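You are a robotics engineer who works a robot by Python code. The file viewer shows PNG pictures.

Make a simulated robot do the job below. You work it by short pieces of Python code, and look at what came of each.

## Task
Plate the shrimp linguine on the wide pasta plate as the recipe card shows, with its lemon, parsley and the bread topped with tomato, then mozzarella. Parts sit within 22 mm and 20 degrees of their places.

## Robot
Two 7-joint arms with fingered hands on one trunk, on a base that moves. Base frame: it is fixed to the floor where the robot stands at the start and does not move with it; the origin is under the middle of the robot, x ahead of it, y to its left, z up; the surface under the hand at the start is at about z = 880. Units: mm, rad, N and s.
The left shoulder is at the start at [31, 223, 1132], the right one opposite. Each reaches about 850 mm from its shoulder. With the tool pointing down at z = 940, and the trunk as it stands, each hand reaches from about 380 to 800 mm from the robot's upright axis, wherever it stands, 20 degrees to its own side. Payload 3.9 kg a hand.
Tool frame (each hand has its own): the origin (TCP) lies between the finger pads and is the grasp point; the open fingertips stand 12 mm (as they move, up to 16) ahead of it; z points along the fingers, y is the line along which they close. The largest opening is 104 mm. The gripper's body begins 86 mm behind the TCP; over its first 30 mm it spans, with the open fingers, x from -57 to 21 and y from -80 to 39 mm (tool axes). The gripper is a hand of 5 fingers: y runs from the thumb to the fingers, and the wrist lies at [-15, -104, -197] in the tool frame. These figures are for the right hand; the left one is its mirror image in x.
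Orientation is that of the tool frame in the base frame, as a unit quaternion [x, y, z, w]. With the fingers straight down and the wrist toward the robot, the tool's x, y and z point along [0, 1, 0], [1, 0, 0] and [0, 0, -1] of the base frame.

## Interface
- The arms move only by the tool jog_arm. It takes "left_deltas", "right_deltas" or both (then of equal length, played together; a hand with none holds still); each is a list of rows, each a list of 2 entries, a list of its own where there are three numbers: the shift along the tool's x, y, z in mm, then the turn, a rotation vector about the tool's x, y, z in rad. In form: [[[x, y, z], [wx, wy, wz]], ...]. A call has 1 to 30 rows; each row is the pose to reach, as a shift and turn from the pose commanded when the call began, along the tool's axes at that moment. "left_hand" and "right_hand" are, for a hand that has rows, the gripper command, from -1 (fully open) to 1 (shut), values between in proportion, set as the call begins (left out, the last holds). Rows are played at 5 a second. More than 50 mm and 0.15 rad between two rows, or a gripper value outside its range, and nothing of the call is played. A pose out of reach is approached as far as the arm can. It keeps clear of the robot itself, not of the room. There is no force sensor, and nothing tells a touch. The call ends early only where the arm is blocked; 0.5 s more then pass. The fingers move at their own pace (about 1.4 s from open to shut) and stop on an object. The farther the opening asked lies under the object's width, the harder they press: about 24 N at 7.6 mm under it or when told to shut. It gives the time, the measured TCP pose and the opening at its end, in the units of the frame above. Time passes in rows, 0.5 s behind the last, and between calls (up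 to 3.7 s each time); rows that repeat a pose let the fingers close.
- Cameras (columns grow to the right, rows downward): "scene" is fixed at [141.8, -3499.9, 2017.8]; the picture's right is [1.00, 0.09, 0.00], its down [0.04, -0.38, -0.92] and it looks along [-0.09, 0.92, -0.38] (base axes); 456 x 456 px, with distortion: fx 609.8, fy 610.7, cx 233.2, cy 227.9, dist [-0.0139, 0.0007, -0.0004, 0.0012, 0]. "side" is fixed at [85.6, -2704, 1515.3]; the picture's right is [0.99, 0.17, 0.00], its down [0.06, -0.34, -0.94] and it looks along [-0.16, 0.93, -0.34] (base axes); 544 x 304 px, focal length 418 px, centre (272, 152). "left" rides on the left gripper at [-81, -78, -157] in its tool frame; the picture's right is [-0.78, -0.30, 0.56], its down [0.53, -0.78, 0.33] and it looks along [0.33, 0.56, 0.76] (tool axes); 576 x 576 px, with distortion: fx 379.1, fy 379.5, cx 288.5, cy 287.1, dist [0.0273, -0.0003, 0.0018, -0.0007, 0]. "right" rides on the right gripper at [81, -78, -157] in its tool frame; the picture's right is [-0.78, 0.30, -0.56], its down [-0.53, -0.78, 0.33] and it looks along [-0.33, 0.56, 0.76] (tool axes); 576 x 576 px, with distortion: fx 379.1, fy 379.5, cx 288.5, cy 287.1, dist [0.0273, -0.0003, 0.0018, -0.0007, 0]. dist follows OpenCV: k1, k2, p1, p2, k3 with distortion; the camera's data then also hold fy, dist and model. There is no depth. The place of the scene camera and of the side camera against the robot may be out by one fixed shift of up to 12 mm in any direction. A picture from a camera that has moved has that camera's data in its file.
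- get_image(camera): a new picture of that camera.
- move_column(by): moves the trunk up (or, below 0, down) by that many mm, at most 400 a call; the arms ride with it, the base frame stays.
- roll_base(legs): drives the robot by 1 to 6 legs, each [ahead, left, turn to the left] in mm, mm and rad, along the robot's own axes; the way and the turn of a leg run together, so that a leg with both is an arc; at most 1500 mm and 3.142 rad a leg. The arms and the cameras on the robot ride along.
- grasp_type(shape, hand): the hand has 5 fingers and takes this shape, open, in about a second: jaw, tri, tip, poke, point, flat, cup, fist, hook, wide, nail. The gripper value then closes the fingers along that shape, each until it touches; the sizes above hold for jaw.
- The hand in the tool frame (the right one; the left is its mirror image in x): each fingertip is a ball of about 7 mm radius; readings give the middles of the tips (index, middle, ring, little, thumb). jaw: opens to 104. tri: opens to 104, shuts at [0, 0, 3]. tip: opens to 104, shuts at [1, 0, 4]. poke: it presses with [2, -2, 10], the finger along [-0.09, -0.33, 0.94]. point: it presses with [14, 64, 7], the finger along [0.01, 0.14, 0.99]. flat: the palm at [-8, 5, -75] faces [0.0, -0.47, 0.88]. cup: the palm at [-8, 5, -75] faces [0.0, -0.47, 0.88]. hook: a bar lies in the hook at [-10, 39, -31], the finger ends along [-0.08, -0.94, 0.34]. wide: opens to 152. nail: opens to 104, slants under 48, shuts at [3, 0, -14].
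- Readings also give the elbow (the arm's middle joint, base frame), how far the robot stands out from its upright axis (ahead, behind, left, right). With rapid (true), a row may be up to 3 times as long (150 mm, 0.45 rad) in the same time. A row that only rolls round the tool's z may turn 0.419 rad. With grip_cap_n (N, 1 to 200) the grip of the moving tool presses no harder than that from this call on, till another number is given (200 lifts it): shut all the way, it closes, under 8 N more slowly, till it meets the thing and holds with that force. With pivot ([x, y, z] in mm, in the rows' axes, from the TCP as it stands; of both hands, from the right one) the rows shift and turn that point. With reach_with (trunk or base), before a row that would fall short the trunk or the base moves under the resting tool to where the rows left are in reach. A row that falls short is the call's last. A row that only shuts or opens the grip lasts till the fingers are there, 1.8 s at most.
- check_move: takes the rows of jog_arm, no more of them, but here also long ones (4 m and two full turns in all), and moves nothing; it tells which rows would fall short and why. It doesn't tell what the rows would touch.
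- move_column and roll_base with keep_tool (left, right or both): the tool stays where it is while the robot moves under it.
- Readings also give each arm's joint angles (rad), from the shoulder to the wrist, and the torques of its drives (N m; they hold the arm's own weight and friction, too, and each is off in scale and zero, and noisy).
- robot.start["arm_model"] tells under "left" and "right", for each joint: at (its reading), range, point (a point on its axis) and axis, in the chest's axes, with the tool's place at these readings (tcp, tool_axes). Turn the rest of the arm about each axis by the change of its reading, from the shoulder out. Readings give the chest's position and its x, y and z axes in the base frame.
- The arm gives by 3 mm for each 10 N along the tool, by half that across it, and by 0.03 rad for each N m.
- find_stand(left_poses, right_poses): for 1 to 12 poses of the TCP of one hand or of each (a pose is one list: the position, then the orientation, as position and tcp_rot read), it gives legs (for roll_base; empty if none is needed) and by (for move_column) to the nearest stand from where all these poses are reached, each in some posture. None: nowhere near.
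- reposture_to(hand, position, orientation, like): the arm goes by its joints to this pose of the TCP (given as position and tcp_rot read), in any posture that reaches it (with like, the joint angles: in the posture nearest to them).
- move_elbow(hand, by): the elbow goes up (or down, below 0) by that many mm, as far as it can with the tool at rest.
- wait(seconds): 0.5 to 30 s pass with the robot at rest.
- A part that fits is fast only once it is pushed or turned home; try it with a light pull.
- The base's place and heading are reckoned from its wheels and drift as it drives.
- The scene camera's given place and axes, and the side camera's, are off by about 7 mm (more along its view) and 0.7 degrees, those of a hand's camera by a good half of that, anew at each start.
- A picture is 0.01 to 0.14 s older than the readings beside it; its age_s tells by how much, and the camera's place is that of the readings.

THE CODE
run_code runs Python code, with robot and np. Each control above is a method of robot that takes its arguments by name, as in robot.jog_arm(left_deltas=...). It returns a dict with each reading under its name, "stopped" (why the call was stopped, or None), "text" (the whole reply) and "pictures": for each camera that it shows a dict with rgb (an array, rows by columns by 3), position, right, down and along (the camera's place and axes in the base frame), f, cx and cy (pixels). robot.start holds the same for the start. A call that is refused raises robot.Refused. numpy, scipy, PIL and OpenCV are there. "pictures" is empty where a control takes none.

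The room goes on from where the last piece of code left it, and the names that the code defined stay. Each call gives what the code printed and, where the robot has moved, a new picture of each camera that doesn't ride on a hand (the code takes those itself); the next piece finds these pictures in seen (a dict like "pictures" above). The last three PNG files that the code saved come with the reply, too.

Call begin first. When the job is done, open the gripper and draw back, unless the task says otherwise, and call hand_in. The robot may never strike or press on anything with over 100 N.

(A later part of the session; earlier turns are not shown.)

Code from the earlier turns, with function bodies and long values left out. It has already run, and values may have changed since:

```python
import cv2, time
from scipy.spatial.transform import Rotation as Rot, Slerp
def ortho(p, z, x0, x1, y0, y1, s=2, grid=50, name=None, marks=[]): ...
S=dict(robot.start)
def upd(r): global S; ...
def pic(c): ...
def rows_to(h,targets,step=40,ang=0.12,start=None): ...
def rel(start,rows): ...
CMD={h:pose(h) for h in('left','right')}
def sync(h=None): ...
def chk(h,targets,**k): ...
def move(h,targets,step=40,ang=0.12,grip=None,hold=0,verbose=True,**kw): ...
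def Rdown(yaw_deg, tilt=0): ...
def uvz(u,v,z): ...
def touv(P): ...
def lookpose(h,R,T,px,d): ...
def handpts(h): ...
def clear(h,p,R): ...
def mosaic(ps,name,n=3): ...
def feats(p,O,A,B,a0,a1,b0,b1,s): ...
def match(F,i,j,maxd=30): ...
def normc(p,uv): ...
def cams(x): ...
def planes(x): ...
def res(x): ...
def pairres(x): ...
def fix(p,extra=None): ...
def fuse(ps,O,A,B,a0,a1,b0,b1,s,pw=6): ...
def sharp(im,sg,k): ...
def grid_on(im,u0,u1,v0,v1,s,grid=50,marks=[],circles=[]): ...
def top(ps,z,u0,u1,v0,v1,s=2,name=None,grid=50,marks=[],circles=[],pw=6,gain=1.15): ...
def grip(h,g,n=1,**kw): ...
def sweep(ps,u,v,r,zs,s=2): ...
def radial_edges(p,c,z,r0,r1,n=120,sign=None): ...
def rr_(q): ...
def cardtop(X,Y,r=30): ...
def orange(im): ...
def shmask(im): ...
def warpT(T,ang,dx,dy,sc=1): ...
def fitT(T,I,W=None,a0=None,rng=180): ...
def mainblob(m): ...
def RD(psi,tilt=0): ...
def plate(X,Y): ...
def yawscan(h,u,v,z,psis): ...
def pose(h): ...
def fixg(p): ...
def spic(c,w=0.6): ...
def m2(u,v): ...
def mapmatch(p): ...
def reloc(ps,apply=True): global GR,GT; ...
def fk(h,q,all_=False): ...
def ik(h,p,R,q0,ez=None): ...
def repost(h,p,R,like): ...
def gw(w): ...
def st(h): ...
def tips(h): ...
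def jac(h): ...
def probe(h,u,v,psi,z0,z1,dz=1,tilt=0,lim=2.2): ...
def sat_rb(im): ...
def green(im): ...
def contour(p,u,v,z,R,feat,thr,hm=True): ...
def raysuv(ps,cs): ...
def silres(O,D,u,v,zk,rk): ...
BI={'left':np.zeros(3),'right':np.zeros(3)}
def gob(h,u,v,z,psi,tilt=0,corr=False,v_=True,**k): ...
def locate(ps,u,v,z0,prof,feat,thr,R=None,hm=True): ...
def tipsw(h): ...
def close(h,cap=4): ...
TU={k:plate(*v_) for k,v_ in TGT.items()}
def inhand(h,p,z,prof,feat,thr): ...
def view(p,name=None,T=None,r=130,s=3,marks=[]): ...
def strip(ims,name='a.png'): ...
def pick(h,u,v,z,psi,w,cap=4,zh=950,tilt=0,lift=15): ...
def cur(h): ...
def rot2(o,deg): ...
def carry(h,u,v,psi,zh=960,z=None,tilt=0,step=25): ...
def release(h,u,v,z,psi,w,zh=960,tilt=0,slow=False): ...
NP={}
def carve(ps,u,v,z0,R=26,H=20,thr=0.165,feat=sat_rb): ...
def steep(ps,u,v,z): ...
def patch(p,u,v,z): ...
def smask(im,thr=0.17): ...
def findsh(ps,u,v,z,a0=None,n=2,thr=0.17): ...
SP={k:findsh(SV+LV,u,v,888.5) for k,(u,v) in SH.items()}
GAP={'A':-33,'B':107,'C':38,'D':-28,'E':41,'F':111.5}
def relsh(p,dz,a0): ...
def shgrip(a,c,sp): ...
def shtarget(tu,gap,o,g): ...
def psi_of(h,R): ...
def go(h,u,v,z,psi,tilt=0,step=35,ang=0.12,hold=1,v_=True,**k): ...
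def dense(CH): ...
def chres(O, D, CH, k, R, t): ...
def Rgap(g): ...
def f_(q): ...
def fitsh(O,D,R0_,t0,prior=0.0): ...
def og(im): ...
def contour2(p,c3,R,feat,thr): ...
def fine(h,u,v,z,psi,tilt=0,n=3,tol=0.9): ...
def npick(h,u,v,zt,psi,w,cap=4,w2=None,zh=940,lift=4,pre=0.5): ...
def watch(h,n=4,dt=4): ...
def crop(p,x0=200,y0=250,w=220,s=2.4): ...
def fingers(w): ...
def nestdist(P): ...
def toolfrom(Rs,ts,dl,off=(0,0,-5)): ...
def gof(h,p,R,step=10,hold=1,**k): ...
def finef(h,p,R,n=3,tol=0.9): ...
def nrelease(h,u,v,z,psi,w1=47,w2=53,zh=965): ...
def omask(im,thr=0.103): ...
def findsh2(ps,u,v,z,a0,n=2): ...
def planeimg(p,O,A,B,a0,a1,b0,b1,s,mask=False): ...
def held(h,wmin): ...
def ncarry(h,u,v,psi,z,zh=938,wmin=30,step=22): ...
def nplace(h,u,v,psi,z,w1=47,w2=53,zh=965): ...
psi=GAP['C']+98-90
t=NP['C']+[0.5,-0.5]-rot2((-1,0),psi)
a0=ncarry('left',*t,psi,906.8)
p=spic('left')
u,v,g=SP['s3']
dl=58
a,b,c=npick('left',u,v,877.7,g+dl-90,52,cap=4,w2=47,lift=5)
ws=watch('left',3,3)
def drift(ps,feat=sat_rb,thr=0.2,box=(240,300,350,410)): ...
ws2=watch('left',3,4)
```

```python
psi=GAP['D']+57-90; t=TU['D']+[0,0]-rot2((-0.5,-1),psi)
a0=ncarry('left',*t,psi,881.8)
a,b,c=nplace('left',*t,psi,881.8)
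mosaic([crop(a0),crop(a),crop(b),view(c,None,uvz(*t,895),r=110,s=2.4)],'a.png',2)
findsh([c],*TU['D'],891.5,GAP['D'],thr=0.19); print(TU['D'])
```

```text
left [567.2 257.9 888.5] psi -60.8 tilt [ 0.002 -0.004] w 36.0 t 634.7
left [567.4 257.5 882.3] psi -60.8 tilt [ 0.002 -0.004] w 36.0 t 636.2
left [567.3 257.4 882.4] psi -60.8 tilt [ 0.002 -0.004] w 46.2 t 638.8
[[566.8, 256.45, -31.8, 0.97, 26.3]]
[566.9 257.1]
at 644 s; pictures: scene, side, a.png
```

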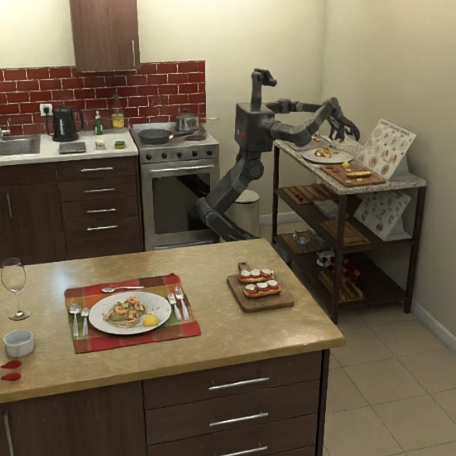

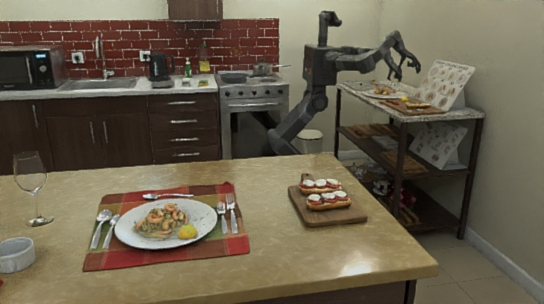

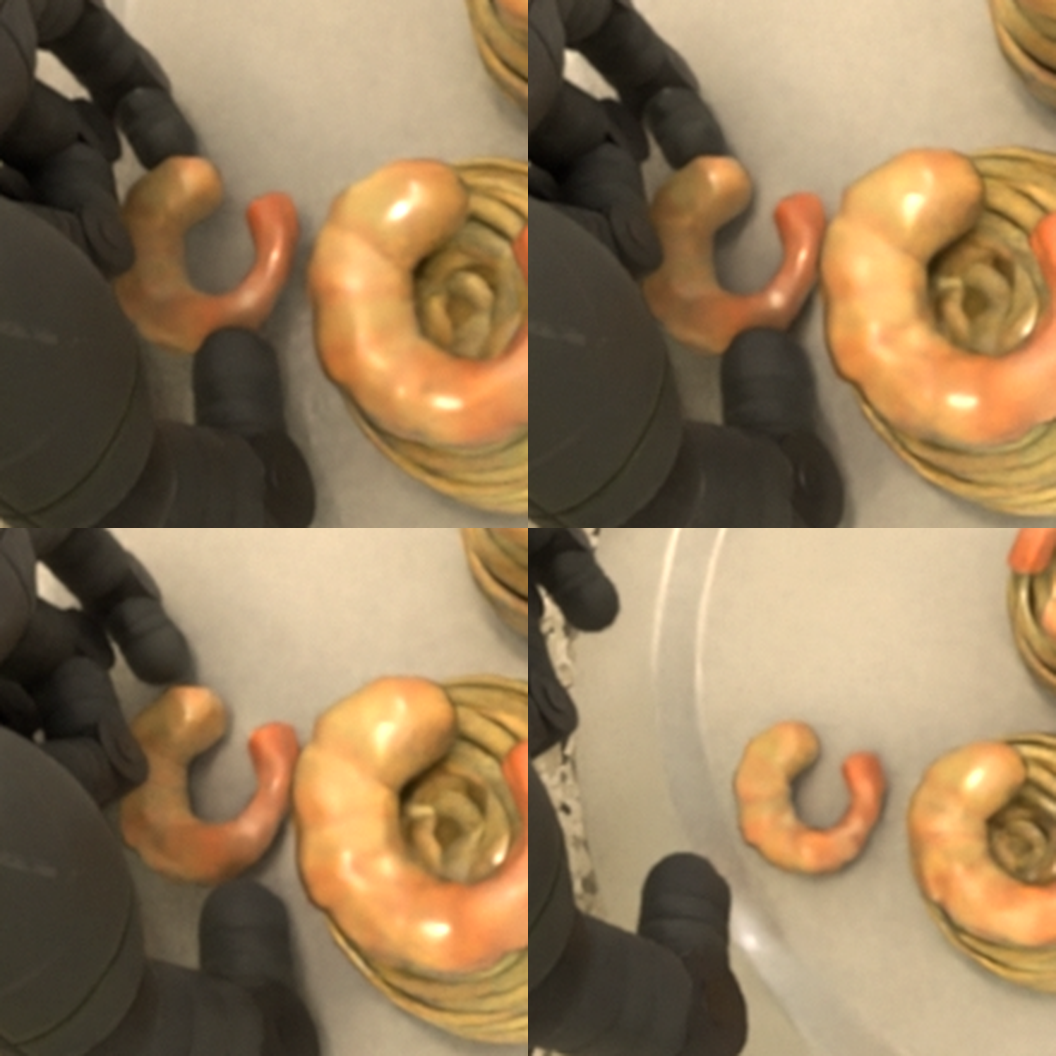

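```python
LEAN={'left':0.,'right':0.}
def RL(h,psi,tilt=0): return RD(psi,tilt)@Rot.from_rotvec([0,np.radians(LEAN[h]),0]).as_matrix()
GPt=np.array([0,0,-11.])
def tcp_of(h,u,v,z,psi,tilt=0): return uvz(u,v,z)+(RD(psi,tilt)-RL(h,psi,tilt))@GPt
def vpos(h,pR=None):
    p,R=pR or pose(h); R0_=R@Rot.from_rotvec([0,-np.radians(LEAN[h]),0]).as_matrix(); return touv(p-(R0_-R)@GPt)
def go(h,u,v,z,psi,tilt=0,step=35,ang=0.12,hold=1,v_=True,**k):
    p0,R0_=CMD[h]; a0=psi_of(h,R0_); p1=tcp_of(h,u,v,z,psi,tilt); tg=[(p1,RL(h,psi,tilt))]
    if abs(psi-a0)>120: tg=[((p0+p1)/2,RL(h,(psi+a0)/2,tilt/2))]+tg
    ok=move(h,tg,step=step,ang=ang,hold=hold,verbose=False,**k)
    if v_: st(h)
    if not ok: raise RuntimeError('move failed')
def st(h):
    p,R=pose(h); print(h,vpos(h).round(1),'psi',round(psi_of(h,R),1),'tilt',touv(R[:,2])[:2].round(3),'w',S[h+'_grip_width'],'t',S['time'])
def cur(h): return (*(vpos(h,CMD[h])+BI[h]),psi_of(h,CMD[h][1]))
def fine(h,u,v,z,psi,tilt=0,n=3,tol=0.9):
    t=np.array([u,v,z],float)
    for i in range(n):
        upd(robot.wait(seconds=0.5)); e=vpos(h)-t
        if np.abs(e).max()<tol: break
        BI[h]=np.clip(BI[h]+0.7*e,-5,5); go(h,*(t-BI[h]),psi,tilt,v_=False,hold=2)
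LEAN['left']=18
R=RL('left',-44); print('little finger dir',touv(R@np.array([36,0,-50.])),touv(RD(-44)@np.array([36,0,-50.])))
u,v,g=SP['s2']; dl=5; psi=g+dl-90
print(chk('left',[(uvz(500,450,975),RL('left',0)),(uvz(u,v,940),RL('left',psi)),(uvz(u,v,878),RL('left',psi)),(uvz(u,v,940),RL('left',psi)),(uvz(*TU['E'],940),RL('left',-44)),(uvz(*TU['E'],880),RL('left',-44))]))
```

```text
little finger dir [13.05067523 13.51436981 58.67743761] [25.00770134 25.89623281 50.        ]
every row is in reach
left fingertips at the last pose, as now bent (base frame): [[360.0, 322.0, 889.0], [325.0, 334.0, 927.0], [327.0, 347.0, 940.0], [329.0, 355.0, 950.0], [297.0, 348.0, 890.0]]
at 646 s; pictures: scene, side
```

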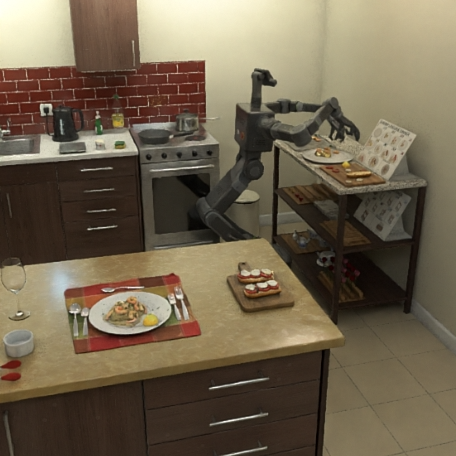

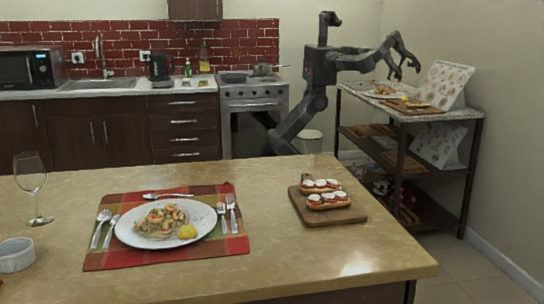

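```python
gob('left',540,450,975,0)
pu,pv=np.array([u,v])+rot2((-2,1.0),psi)
a,b,c=npick('left',pu,pv,878.2,psi,52,cap=4,w2=46,lift=6,pre=1.0)
ws=watch('left',3,4); drift([b,c]+ws)
mosaic([crop(x_) for x_ in [a,b,c]+ws],'a.png')
```

```text
left [538.1 451.1 974.1] psi -0.0 tilt [-0.003  0.302] w 53.2 t 650.7
left [587.7 600.9 882.9] psi 49.6 tilt [-0.239  0.197] w 51.1 t 660.0
left [589.1 603.6 878. ] psi 49.6 tilt [-0.237  0.196] w 46.3 t 663.0
w 38.1 663.8
w 35.3 664.5
w 34.6 664.9
[[-1.7, 24.2, -14.9], [9.2, -4.1, -55.1], [25.1, -5.3, -62.3], [35.8, -6.5, -68.5], [-1.3, -26.3, -14.4]]
left [589. 603. 879.] psi 49.6 tilt [-0.237  0.196] w 34.6 t 664.9
left [588.4 603.8 883.4] psi 49.5 tilt [-0.239  0.193] w 33.7 t 666.1
671.4 33.7 [-1.8, 24.2, -14.2] [-2.8, -25.3, -15.9]
675.5 33.7 [-1.8, 24.2, -14.2] [-2.0, -25.0, -15.3]
679.6 33.7 [-1.8, 24.2, -14.2] [-2.0, -25.0, -15.3]
drift 2559 42.8 57.5 71 11
drift 2063 47.5 59.1 71 11
drift 2441 45.5 58.0 73 11
drift 2469 44.8 57.9 72 12
drift 2417 44.9 58.0 72 12
at 680 s; pictures: scene, side, a.png
```

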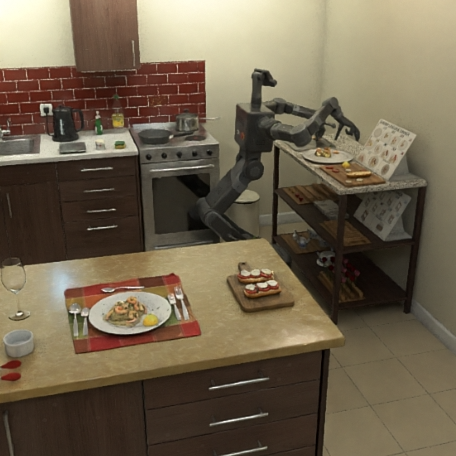

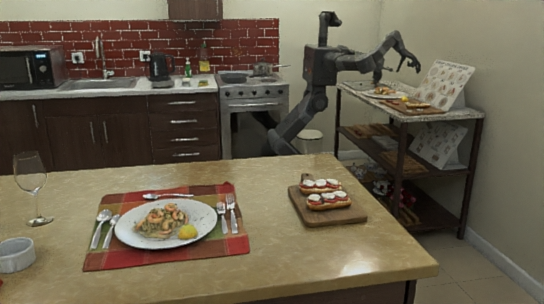

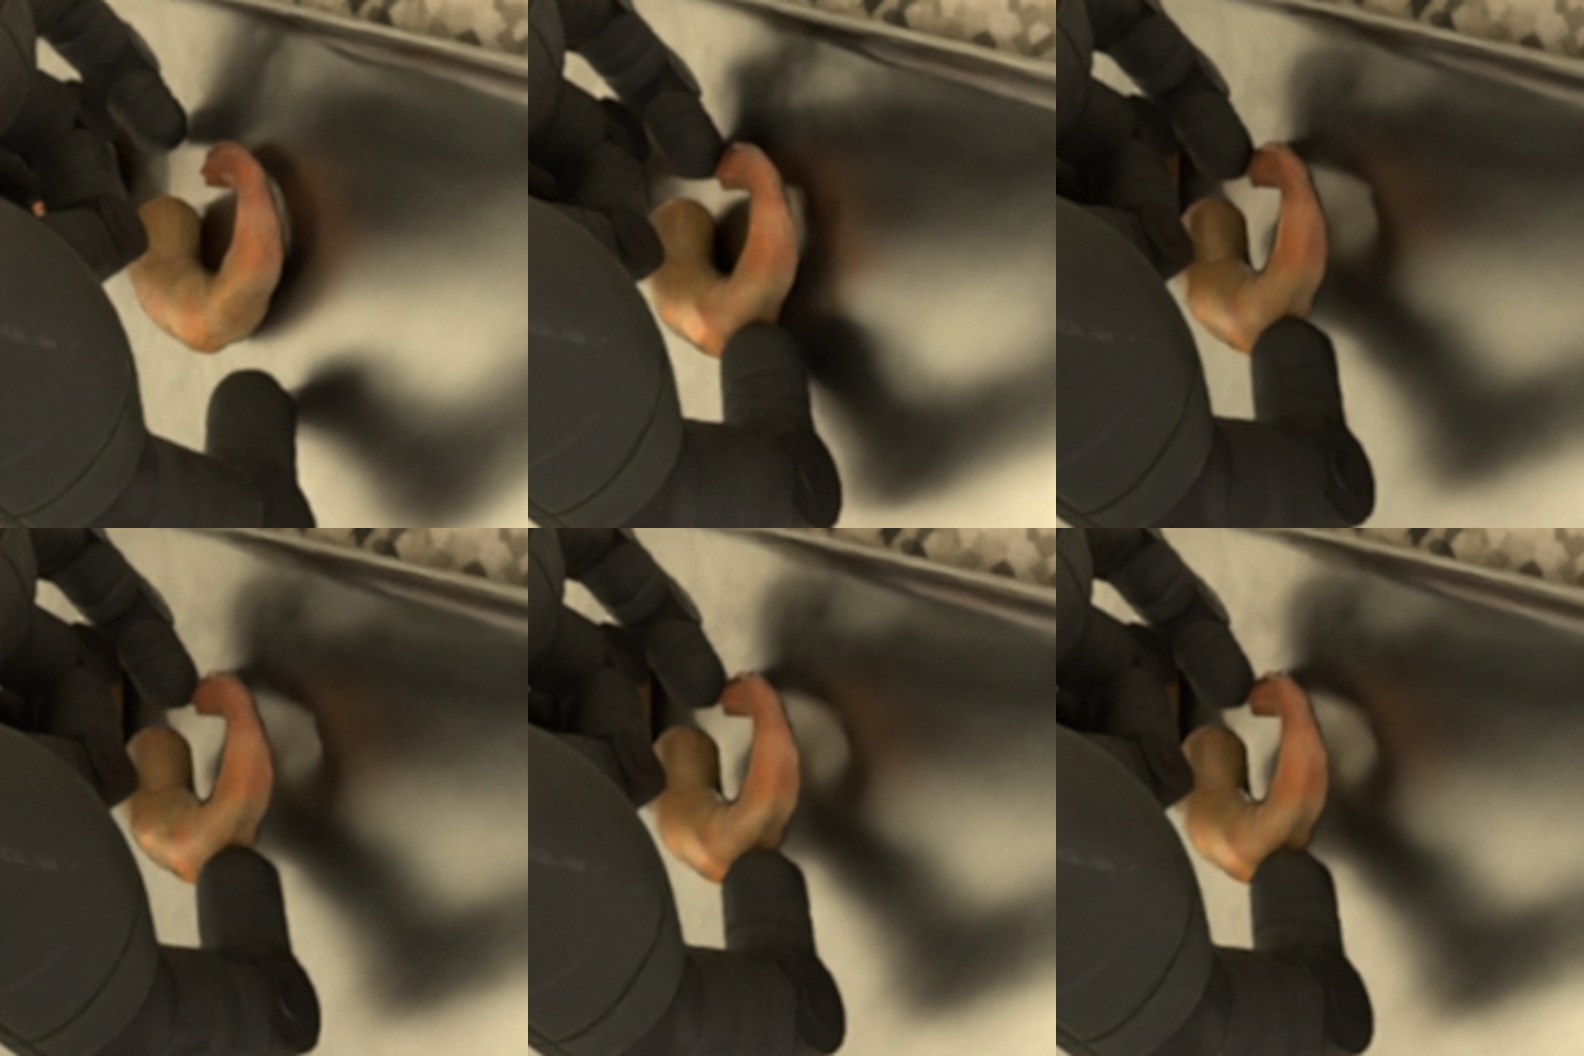

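```python
gob('left',pu,pv,878.6,psi,step=1.2,hold=2)
b,c=nrelease('left',pu,pv,878.6,psi)
LEAN['left']=0
gob('left',575,660,965,25,25); p=spic('left')
SP['s2']=findsh([p],*SP['s2'][:2],888.5,134); SP['s1']=findsh([p],*SP['s1'][:2],888.5,-118) if steep([p],*SP['s1'][:2],888.5) else SP['s1']
top(p,888.5,545,635,560,700,8,'a.png',grid=10,marks=[SP['s2'],SP['s1']]);
for q0 in ([2.0,0.2,-2.0,1.6,-1.5,1.7,0.3],):
  for ps_ in (100,120,131):
    q,e,el=ik('left',uvz(*TU['E'],881),RD(ps_),np.array(q0),1250); print(ps_,q.round(2),round(e,1),el.round())
```

```text
left [589.1 601.9 878.2] psi 49.6 tilt [-0.236  0.198] w 33.9 t 683.6
left [588.8 602.5 879.1] psi 49.5 tilt [-0.238  0.199] w 48.4 t 685.3
left [575.4 660.2 965.4] psi 25.3 tilt [-0.385 -0.188] w 53.4 t 692.1
[[589.73, 603.12, 134.96, 0.98, 5.57]]
[[585.72, 665.11, -122.34, 0.98, 18.2]]
100 [ 1.93 -0.26 -2.37  1.23 -1.02  1.56 -0.23] 0.0 [ 309.  310. 1247.]
120 [ 1.93 -0.32 -2.52  1.07 -0.71  1.59 -0.11] 0.0 [ 304.  293. 1242.]
131 [ 1.89 -0.31 -2.52  0.99 -0.63  1.63  0.01] 0.0 [ 308.  299. 1232.]
at 693 s; pictures: scene, side, a.png
```

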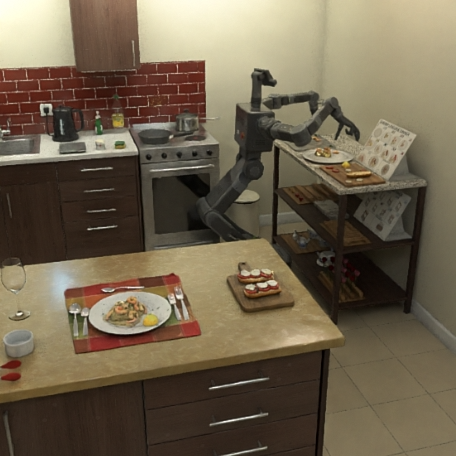

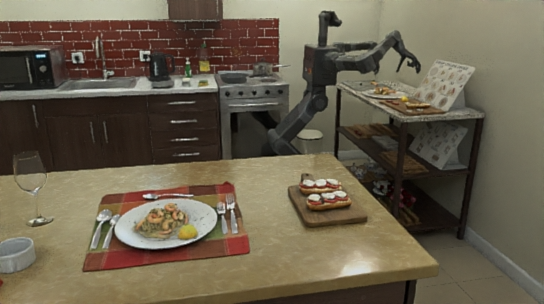

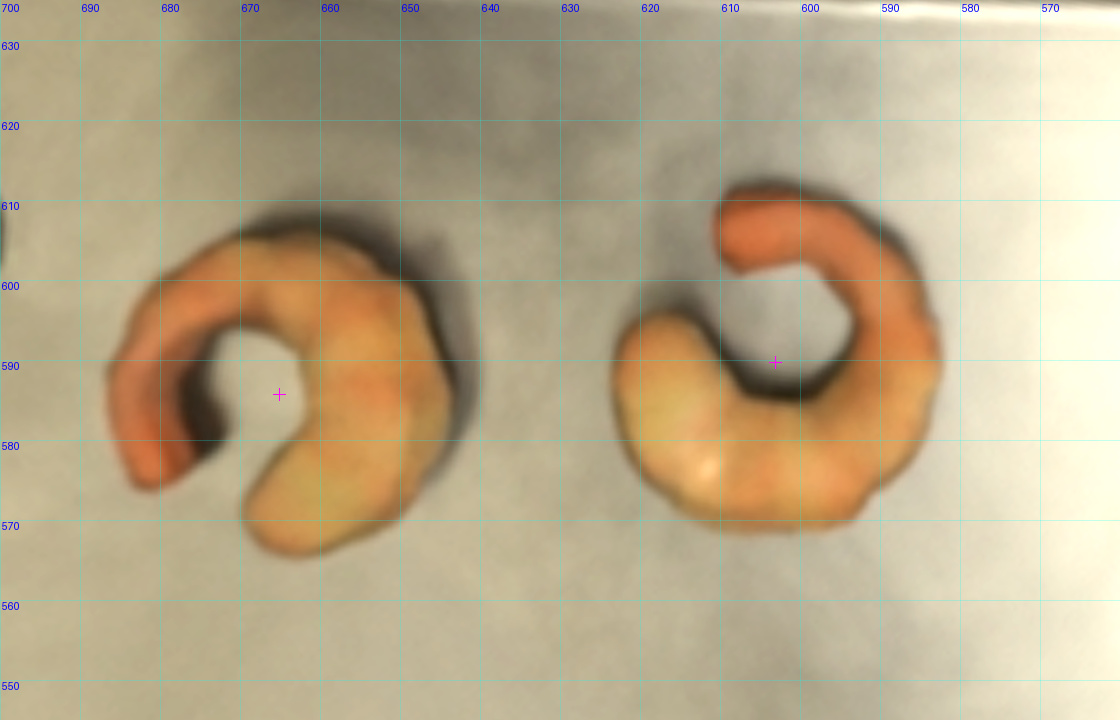

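```python
ims=[]
for p in (a,ws[0]):
    tp,tR=p['tcp']; mk=[touv(tp+tR@np.array(x_)) for x_ in([-1.7,24.2,-14.5],[-2,-25,-15])]; print(np.round(mk,1))
    ims.append(top(p,touv(tp)[2]+12,545,635,560,650,8,grid=10,marks=mk,gain=1.6))
strip(ims)
```

```text
[[605.9 619.  895.2]
 [574.4 581.3 895.8]]
[[606.2 620.6 897. ]
 [574.6 582.9 897.7]]
at 693 s; pictures: a.png
```

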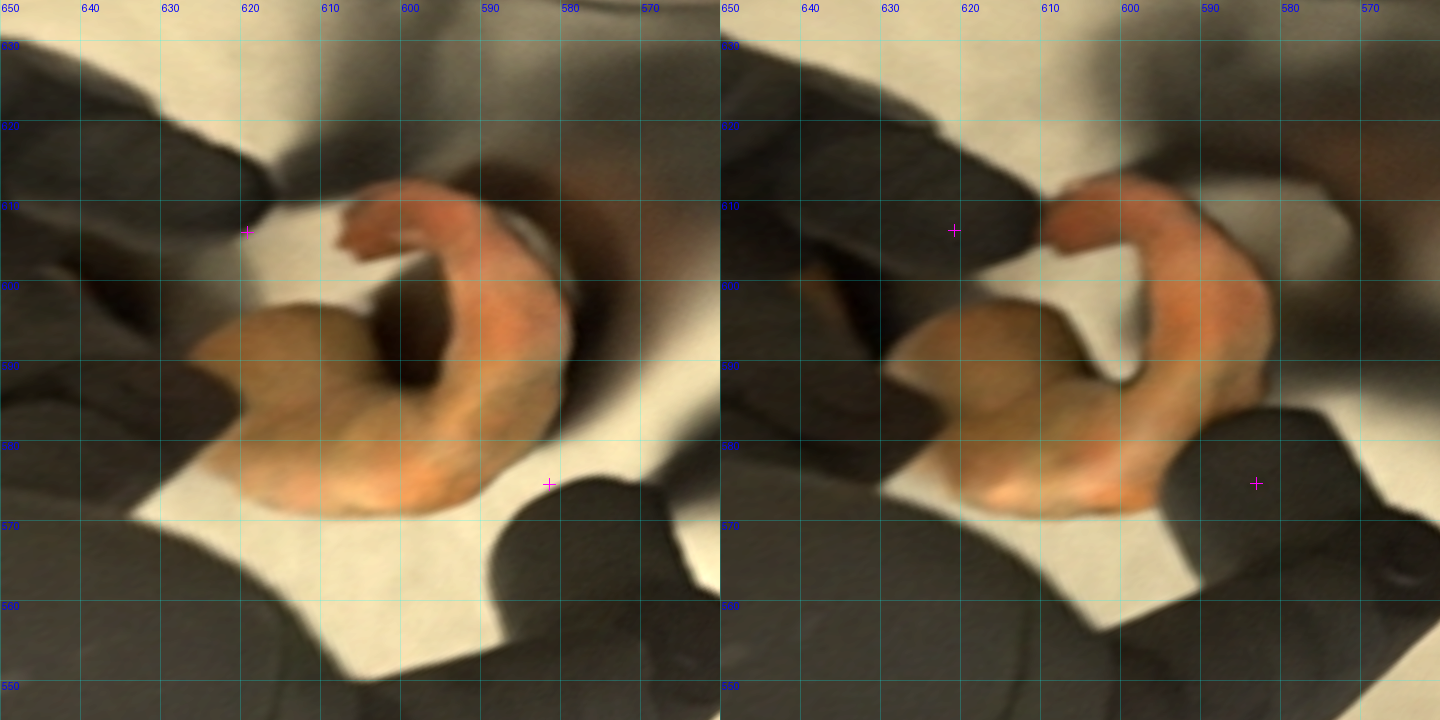

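```python
LEAN['left']=18
u,v,g=SP['s2']; dl=10; psi=g+dl-90
pu,pv=np.array([u,v])+rot2((-3,2.3),psi)
a,b,c=npick('left',pu,pv,878.2,psi,51,cap=4,w2=45,lift=7,pre=1.0)
ws=watch('left',3,4); drift([b,c]+ws)
mosaic([crop(x_) for x_ in [a,b,c]+ws],'a.png')
```

```text
left [585.9 601.2 882.7] psi 55.0 tilt [-0.251  0.176] w 50.5 t 703.9
left [585.7 601.5 878.1] psi 55.1 tilt [-0.251  0.176] w 45.1 t 706.2
w 36.5 707.0
w 34.9 707.7
[[-2.9, 23.5, -13.5], [8.1, -4.4, -54.0], [25.1, -8.3, -60.7], [36.2, -7.4, -66.8], [-1.7, -25.0, -15.1]]
left [585.6 601.7 878.8] psi 54.9 tilt [-0.248  0.177] w 34.9 t 707.7
left [585.9 601.1 885.3] psi 55.0 tilt [-0.251  0.176] w 33.8 t 709.0
714.2 33.8 [-2.9, 23.5, -13.5] [-1.7, -25.0, -15.1]
718.3 33.5 [-2.9, 23.5, -13.5] [-1.7, -25.0, -15.1]
722.5 33.5 [-2.9, 23.5, -13.5] [-1.7, -25.0, -15.1]
drift 2609 46.2 54.2 74 6
drift 2867 46.3 54.3 75 9
drift 2660 46.6 54.8 75 8
drift 2695 46.6 54.7 76 9
drift 2658 46.6 54.6 76 9
at 723 s; pictures: scene, side, a.png
```

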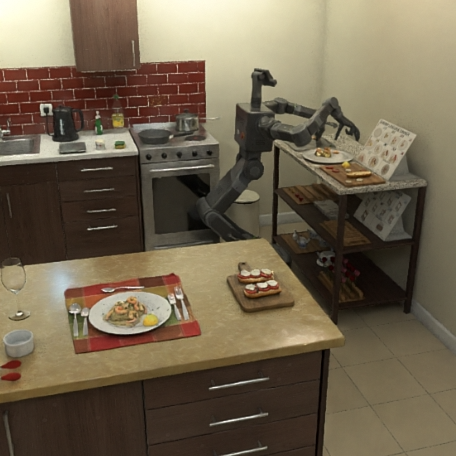

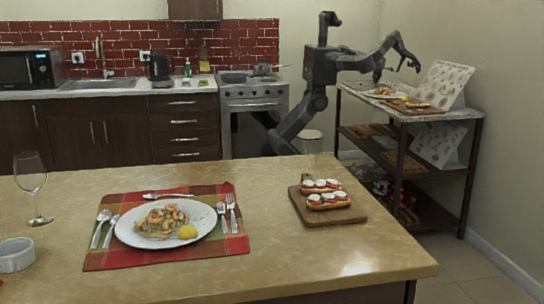

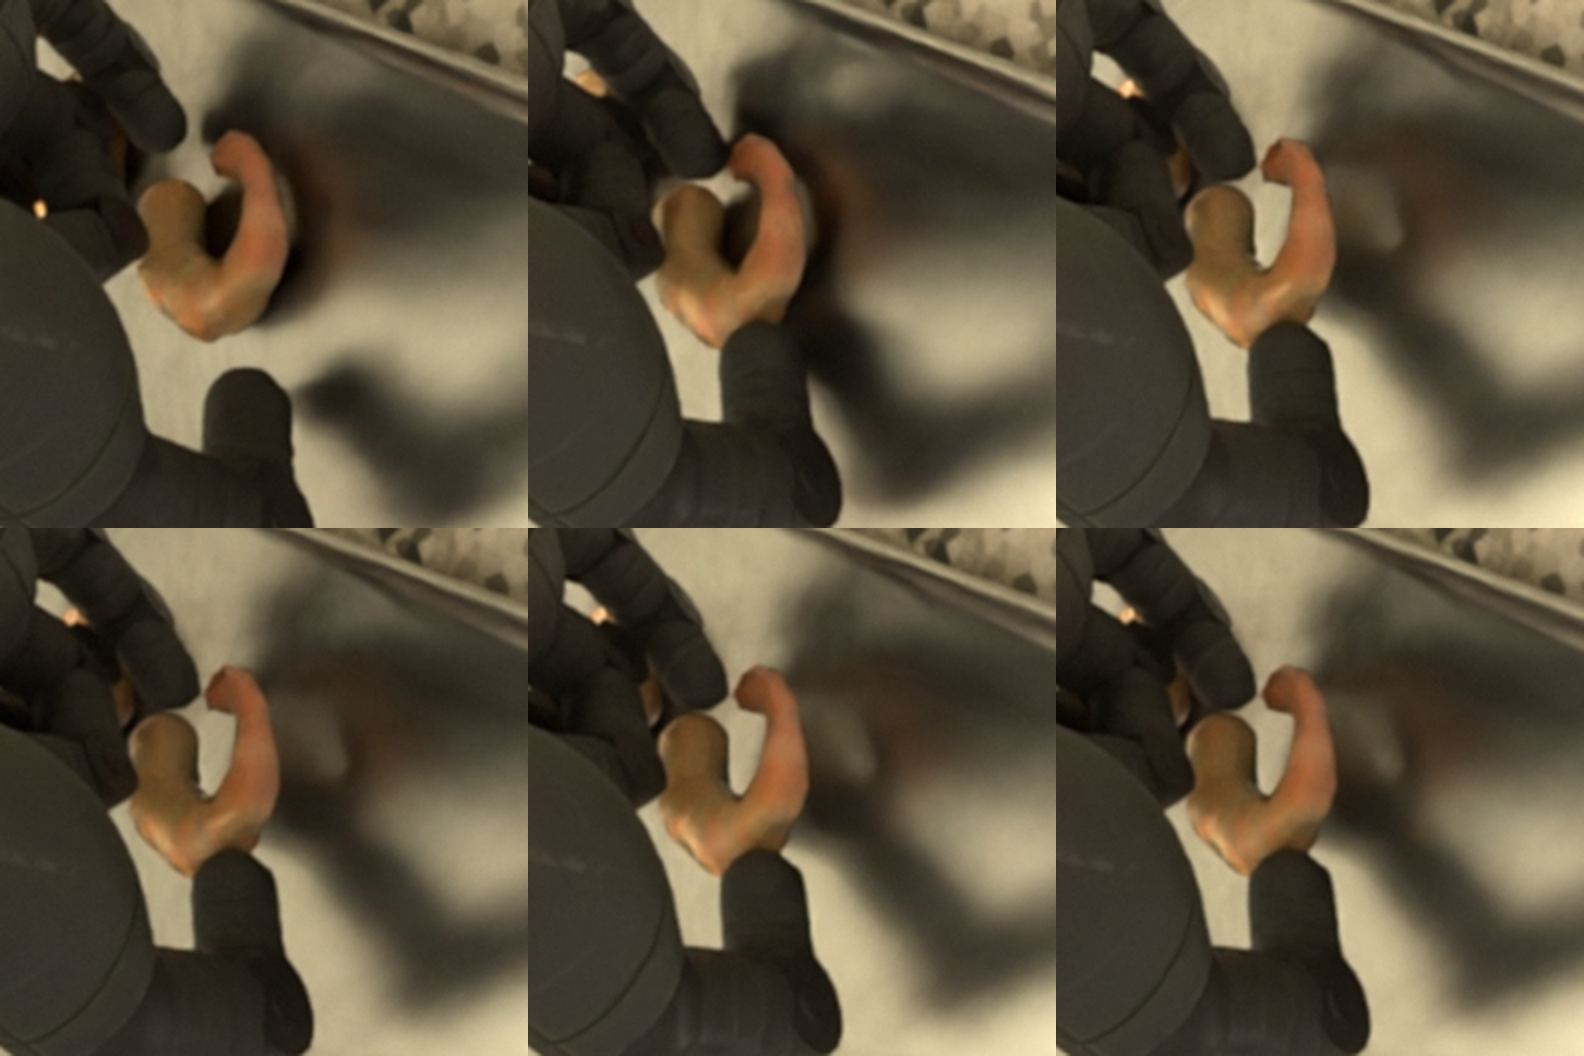

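```python
gob('left',520,500,886,10,step=22,ang=0.08); held('left',30); p=spic('left'); drift([ws[-1],p])
psi=GAP['E']+10-90; t=TU['E']+[-1,0]-rot2((1,-2.3),psi)
a0=ncarry('left',*t,psi,882,zh=942)
drift([a0])
a,b,c=nplace('left',*t,psi,882,w1=45,w2=51)
mosaic([crop(a0),crop(a),crop(b),view(c,None,uvz(*t,895),r=110,s=2.4)],'a.png',2)
```

```text
left [518.3 499.2 886.1] psi 10.2 tilt [-0.058  0.3  ] w 33.4 t 727.2
drift 2658 46.6 54.6 76 9
drift 2742 46.6 53.1 76 7
left [428.8 200.  888.8] psi -39.1 tilt [0.195 0.236] w 33.4 t 737.4
drift 2789 45.5 53.3 75 8
left [429.6 200.3 882.5] psi -39.1 tilt [0.195 0.236] w 33.5 t 738.9
left [429.6 200.5 882. ] psi -39.1 tilt [0.195 0.236] w 45.2 t 741.1
at 746 s; pictures: scene, side, a.png
```

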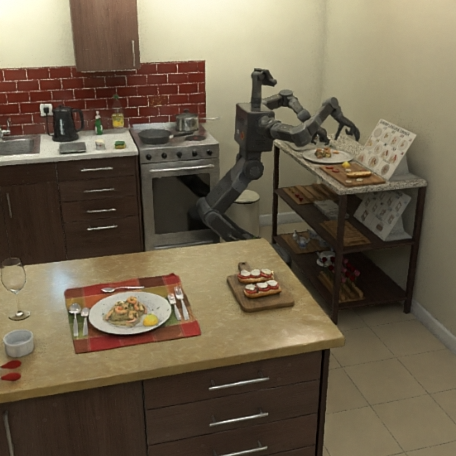

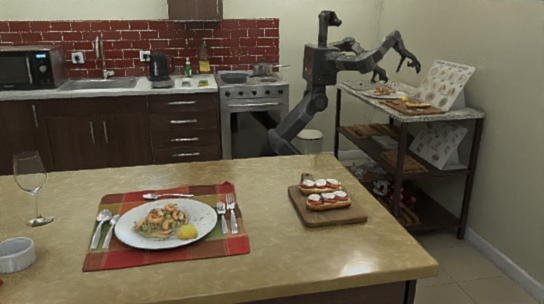

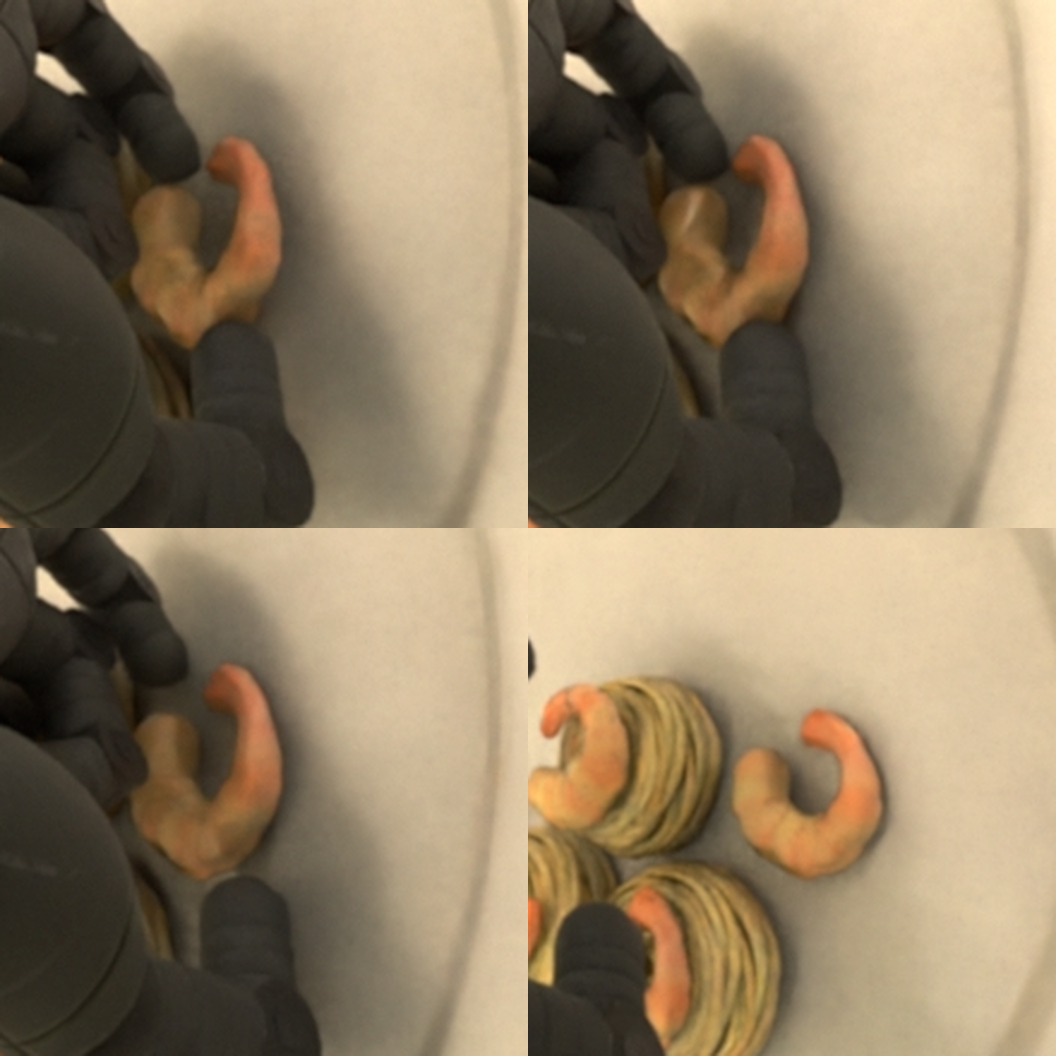

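```python
LEAN['left']=0
gob('left',450,260,990,10,25); p=spic('left'); SE=findsh([p],*TU['E'],891.5,GAP['E'],thr=0.19); print(TU['E'])
top(p,891.5,360,600,150,330,3.5,'b.png',marks=[TU[k] for k in 'DEF'])
LEAN['left']=15
u,v,g=SP['s1']; dl=240; psi=g+dl-90; psiF=GAP['F']+dl-90-360
print(psi,psiF,chk('left',[(uvz(500,450,975),RL('left',0)),(uvz(u,v,940),RL('left',psi)),(uvz(u,v,878),RL('left',psi)),(uvz(u,v,940),RL('left',psi)),(uvz(500,450,940),RL('left',-40)),(uvz(*TU['F'],940),RL('left',psiF)),(uvz(*TU['F'],880),RL('left',psiF))]))
gob('left',540,450,975,0)
pu,pv=np.array([u,v])+rot2((0,1.5),psi)
a,b,c=npick('left',pu,pv,878.2,psi,52,cap=4,w2=47,lift=7,pre=1.0)
ws=watch('left',3,4); drift([b,c]+ws)
mosaic([crop(x_) for x_ in [a,b,c]+ws],'a.png')
```

```text
left [450.  260.8 990.4] psi 10.3 tilt [-0.419 -0.079] w 50.5 t 750.6
[[429.07, 196.21, 42.81, 0.98, 7.89]]
[429.4 196.7]
27.655756089743704 -98.5 every row is in reach
left fingertips at the last pose, as now bent (base frame): [[289.0, 330.0, 892.0], [281.0, 366.0, 927.0], [293.0, 372.0, 939.0], [303.0, 375.0, 949.0], [275.0, 394.0, 892.0]]
left [539.2 452.3 973. ] psi 0.1 tilt [-0.001  0.257] w 50.5 t 754.0
left [585.  665.5 883.5] psi 27.6 tilt [-0.122  0.226] w 52.6 t 763.8
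left [585.8 664.4 879.1] psi 27.7 tilt [-0.121  0.225] w 47.8 t 766.1
w 37.8 767.3
w 37.1 768.1
[[-1.8, 24.9, -14.3], [9.1, -3.4, -53.6], [25.3, -5.6, -61.7], [36.4, -6.2, -67.0], [-0.7, -26.1, -15.3]]
left [586.  664.7 879. ] psi 27.7 tilt [-0.121  0.225] w 37.1 t 768.1
left [585.5 666.8 885.5] psi 27.6 tilt [-0.122  0.226] w 36.2 t 769.4
774.6 36.2 [-0.5, 26.1, -14.5] [-0.7, -26.1, -15.3]
778.7 36.2 [-0.5, 26.1, -14.5] [-0.7, -26.1, -15.3]
782.8 36.2 [-0.5, 26.1, -14.5] [-0.7, -26.1, -15.3]
drift 2876 46.1 50.9 75 14
drift 2910 46.1 51.1 75 15
drift 2849 45.9 50.7 76 15
drift 2865 45.9 50.8 76 15
drift 2864 46.3 51.1 76 15
at 783 s; pictures: scene, side, b.png, a.png
```

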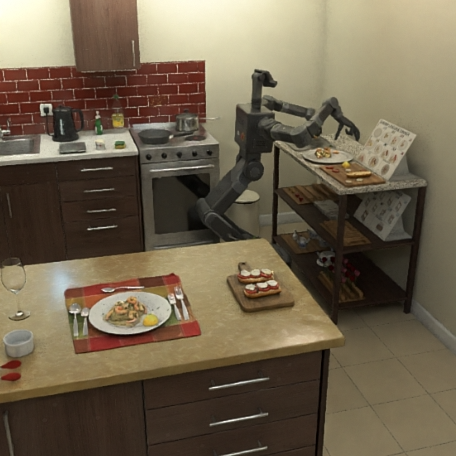

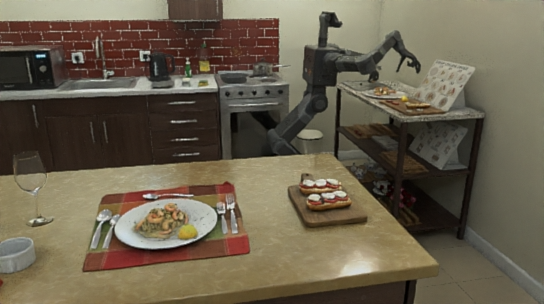

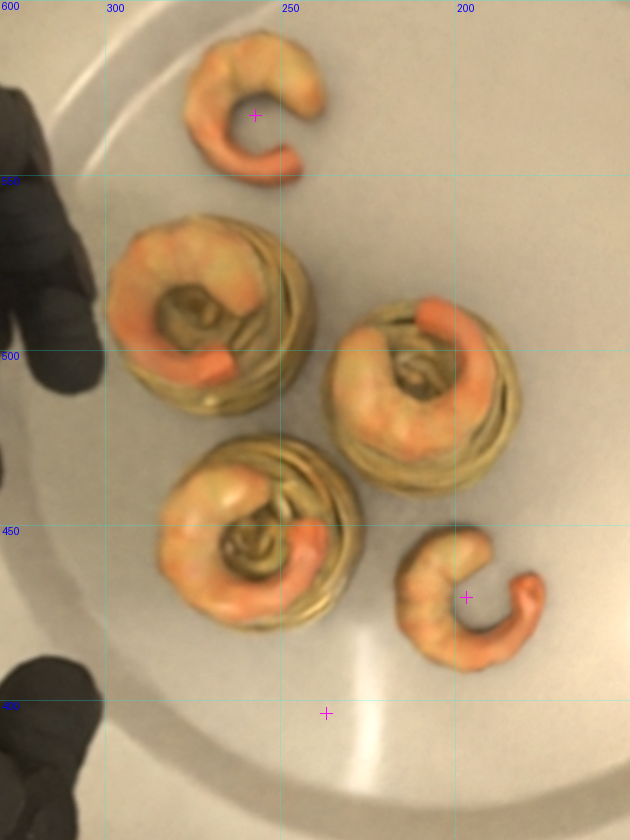

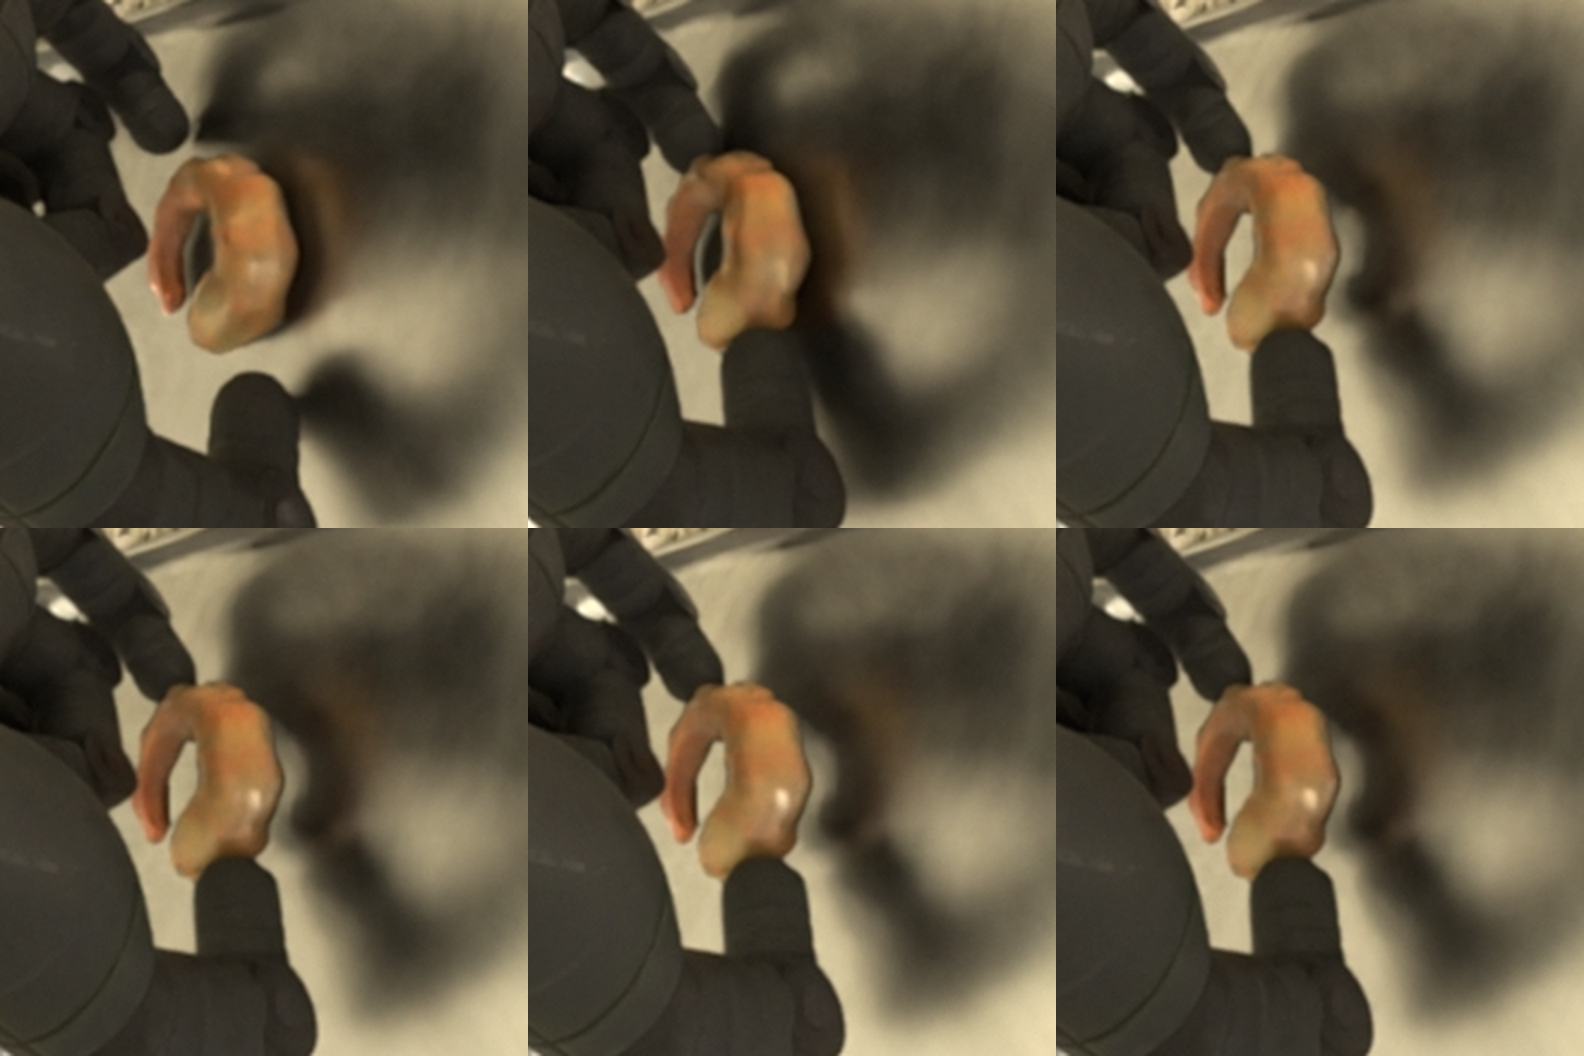

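```python
gob('left',540,560,888,-10,step=22,ang=0.08); gob('left',450,480,888,-75,step=22,ang=0.08); held('left',30); p=spic('left'); drift([ws[-1],p])
psi=psiF; t=TU['F']+[-1,0]-rot2((0,-1.5),psi)
a0=ncarry('left',*t,psi,882.3,zh=942)
drift([a0])
a,b,c=nplace('left',*t,psi,882.3,w1=47,w2=52)
mosaic([crop(a0),crop(a),crop(b),view(c,None,uvz(*t,895),r=110,s=2.4)],'a.png',2)
LEAN['left']=0
gob('left',450,290,990,10,25); p=spic('left')
for k in 'DEF': print(k,TU[k],GAP[k]); findsh([p],*TU[k],891.5,GAP[k],thr=0.19)
_=top(p,891.5,340,620,150,390,3.5,'b.png',marks=[TU[k] for k in ['D','E','F','p1','p2','p3']])
```

```text
left [538.5 560.  889.2] psi -9.8 tilt [0.042 0.247] w 36.1 t 787.4
left [450.5 479.8 890.5] psi -74.7 tilt [0.247 0.059] w 36.1 t 791.0
drift 2864 46.3 51.1 76 15
drift 3130 47.0 52.3 76 15
left [396.8 237.6 888.2] psi -98.4 tilt [ 0.254 -0.042] w 36.1 t 802.0
drift 2770 48.6 52.0 76 17
left [397.1 237.2 882.3] psi -98.4 tilt [ 0.253 -0.042] w 36.1 t 803.6
left [397.1 237.3 882.3] psi -98.4 tilt [ 0.254 -0.042] w 47.8 t 805.8
left [450.1 290.5 989.4] psi 10.5 tilt [-0.421 -0.079] w 51.2 t 815.3
D [566.9 257.1] -28
[[567.02, 257.57, -29.56, 0.98, 22.7]]
E [429.4 196.7] 41
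[[427.2, 197.68, 42.18, 0.97, 7.08]]
F [396.2 236.6] 111.5
[[396.86, 236.73, 113.97, 0.98, 14.47]]
at 816 s; pictures: scene, side, a.png, b.png
```

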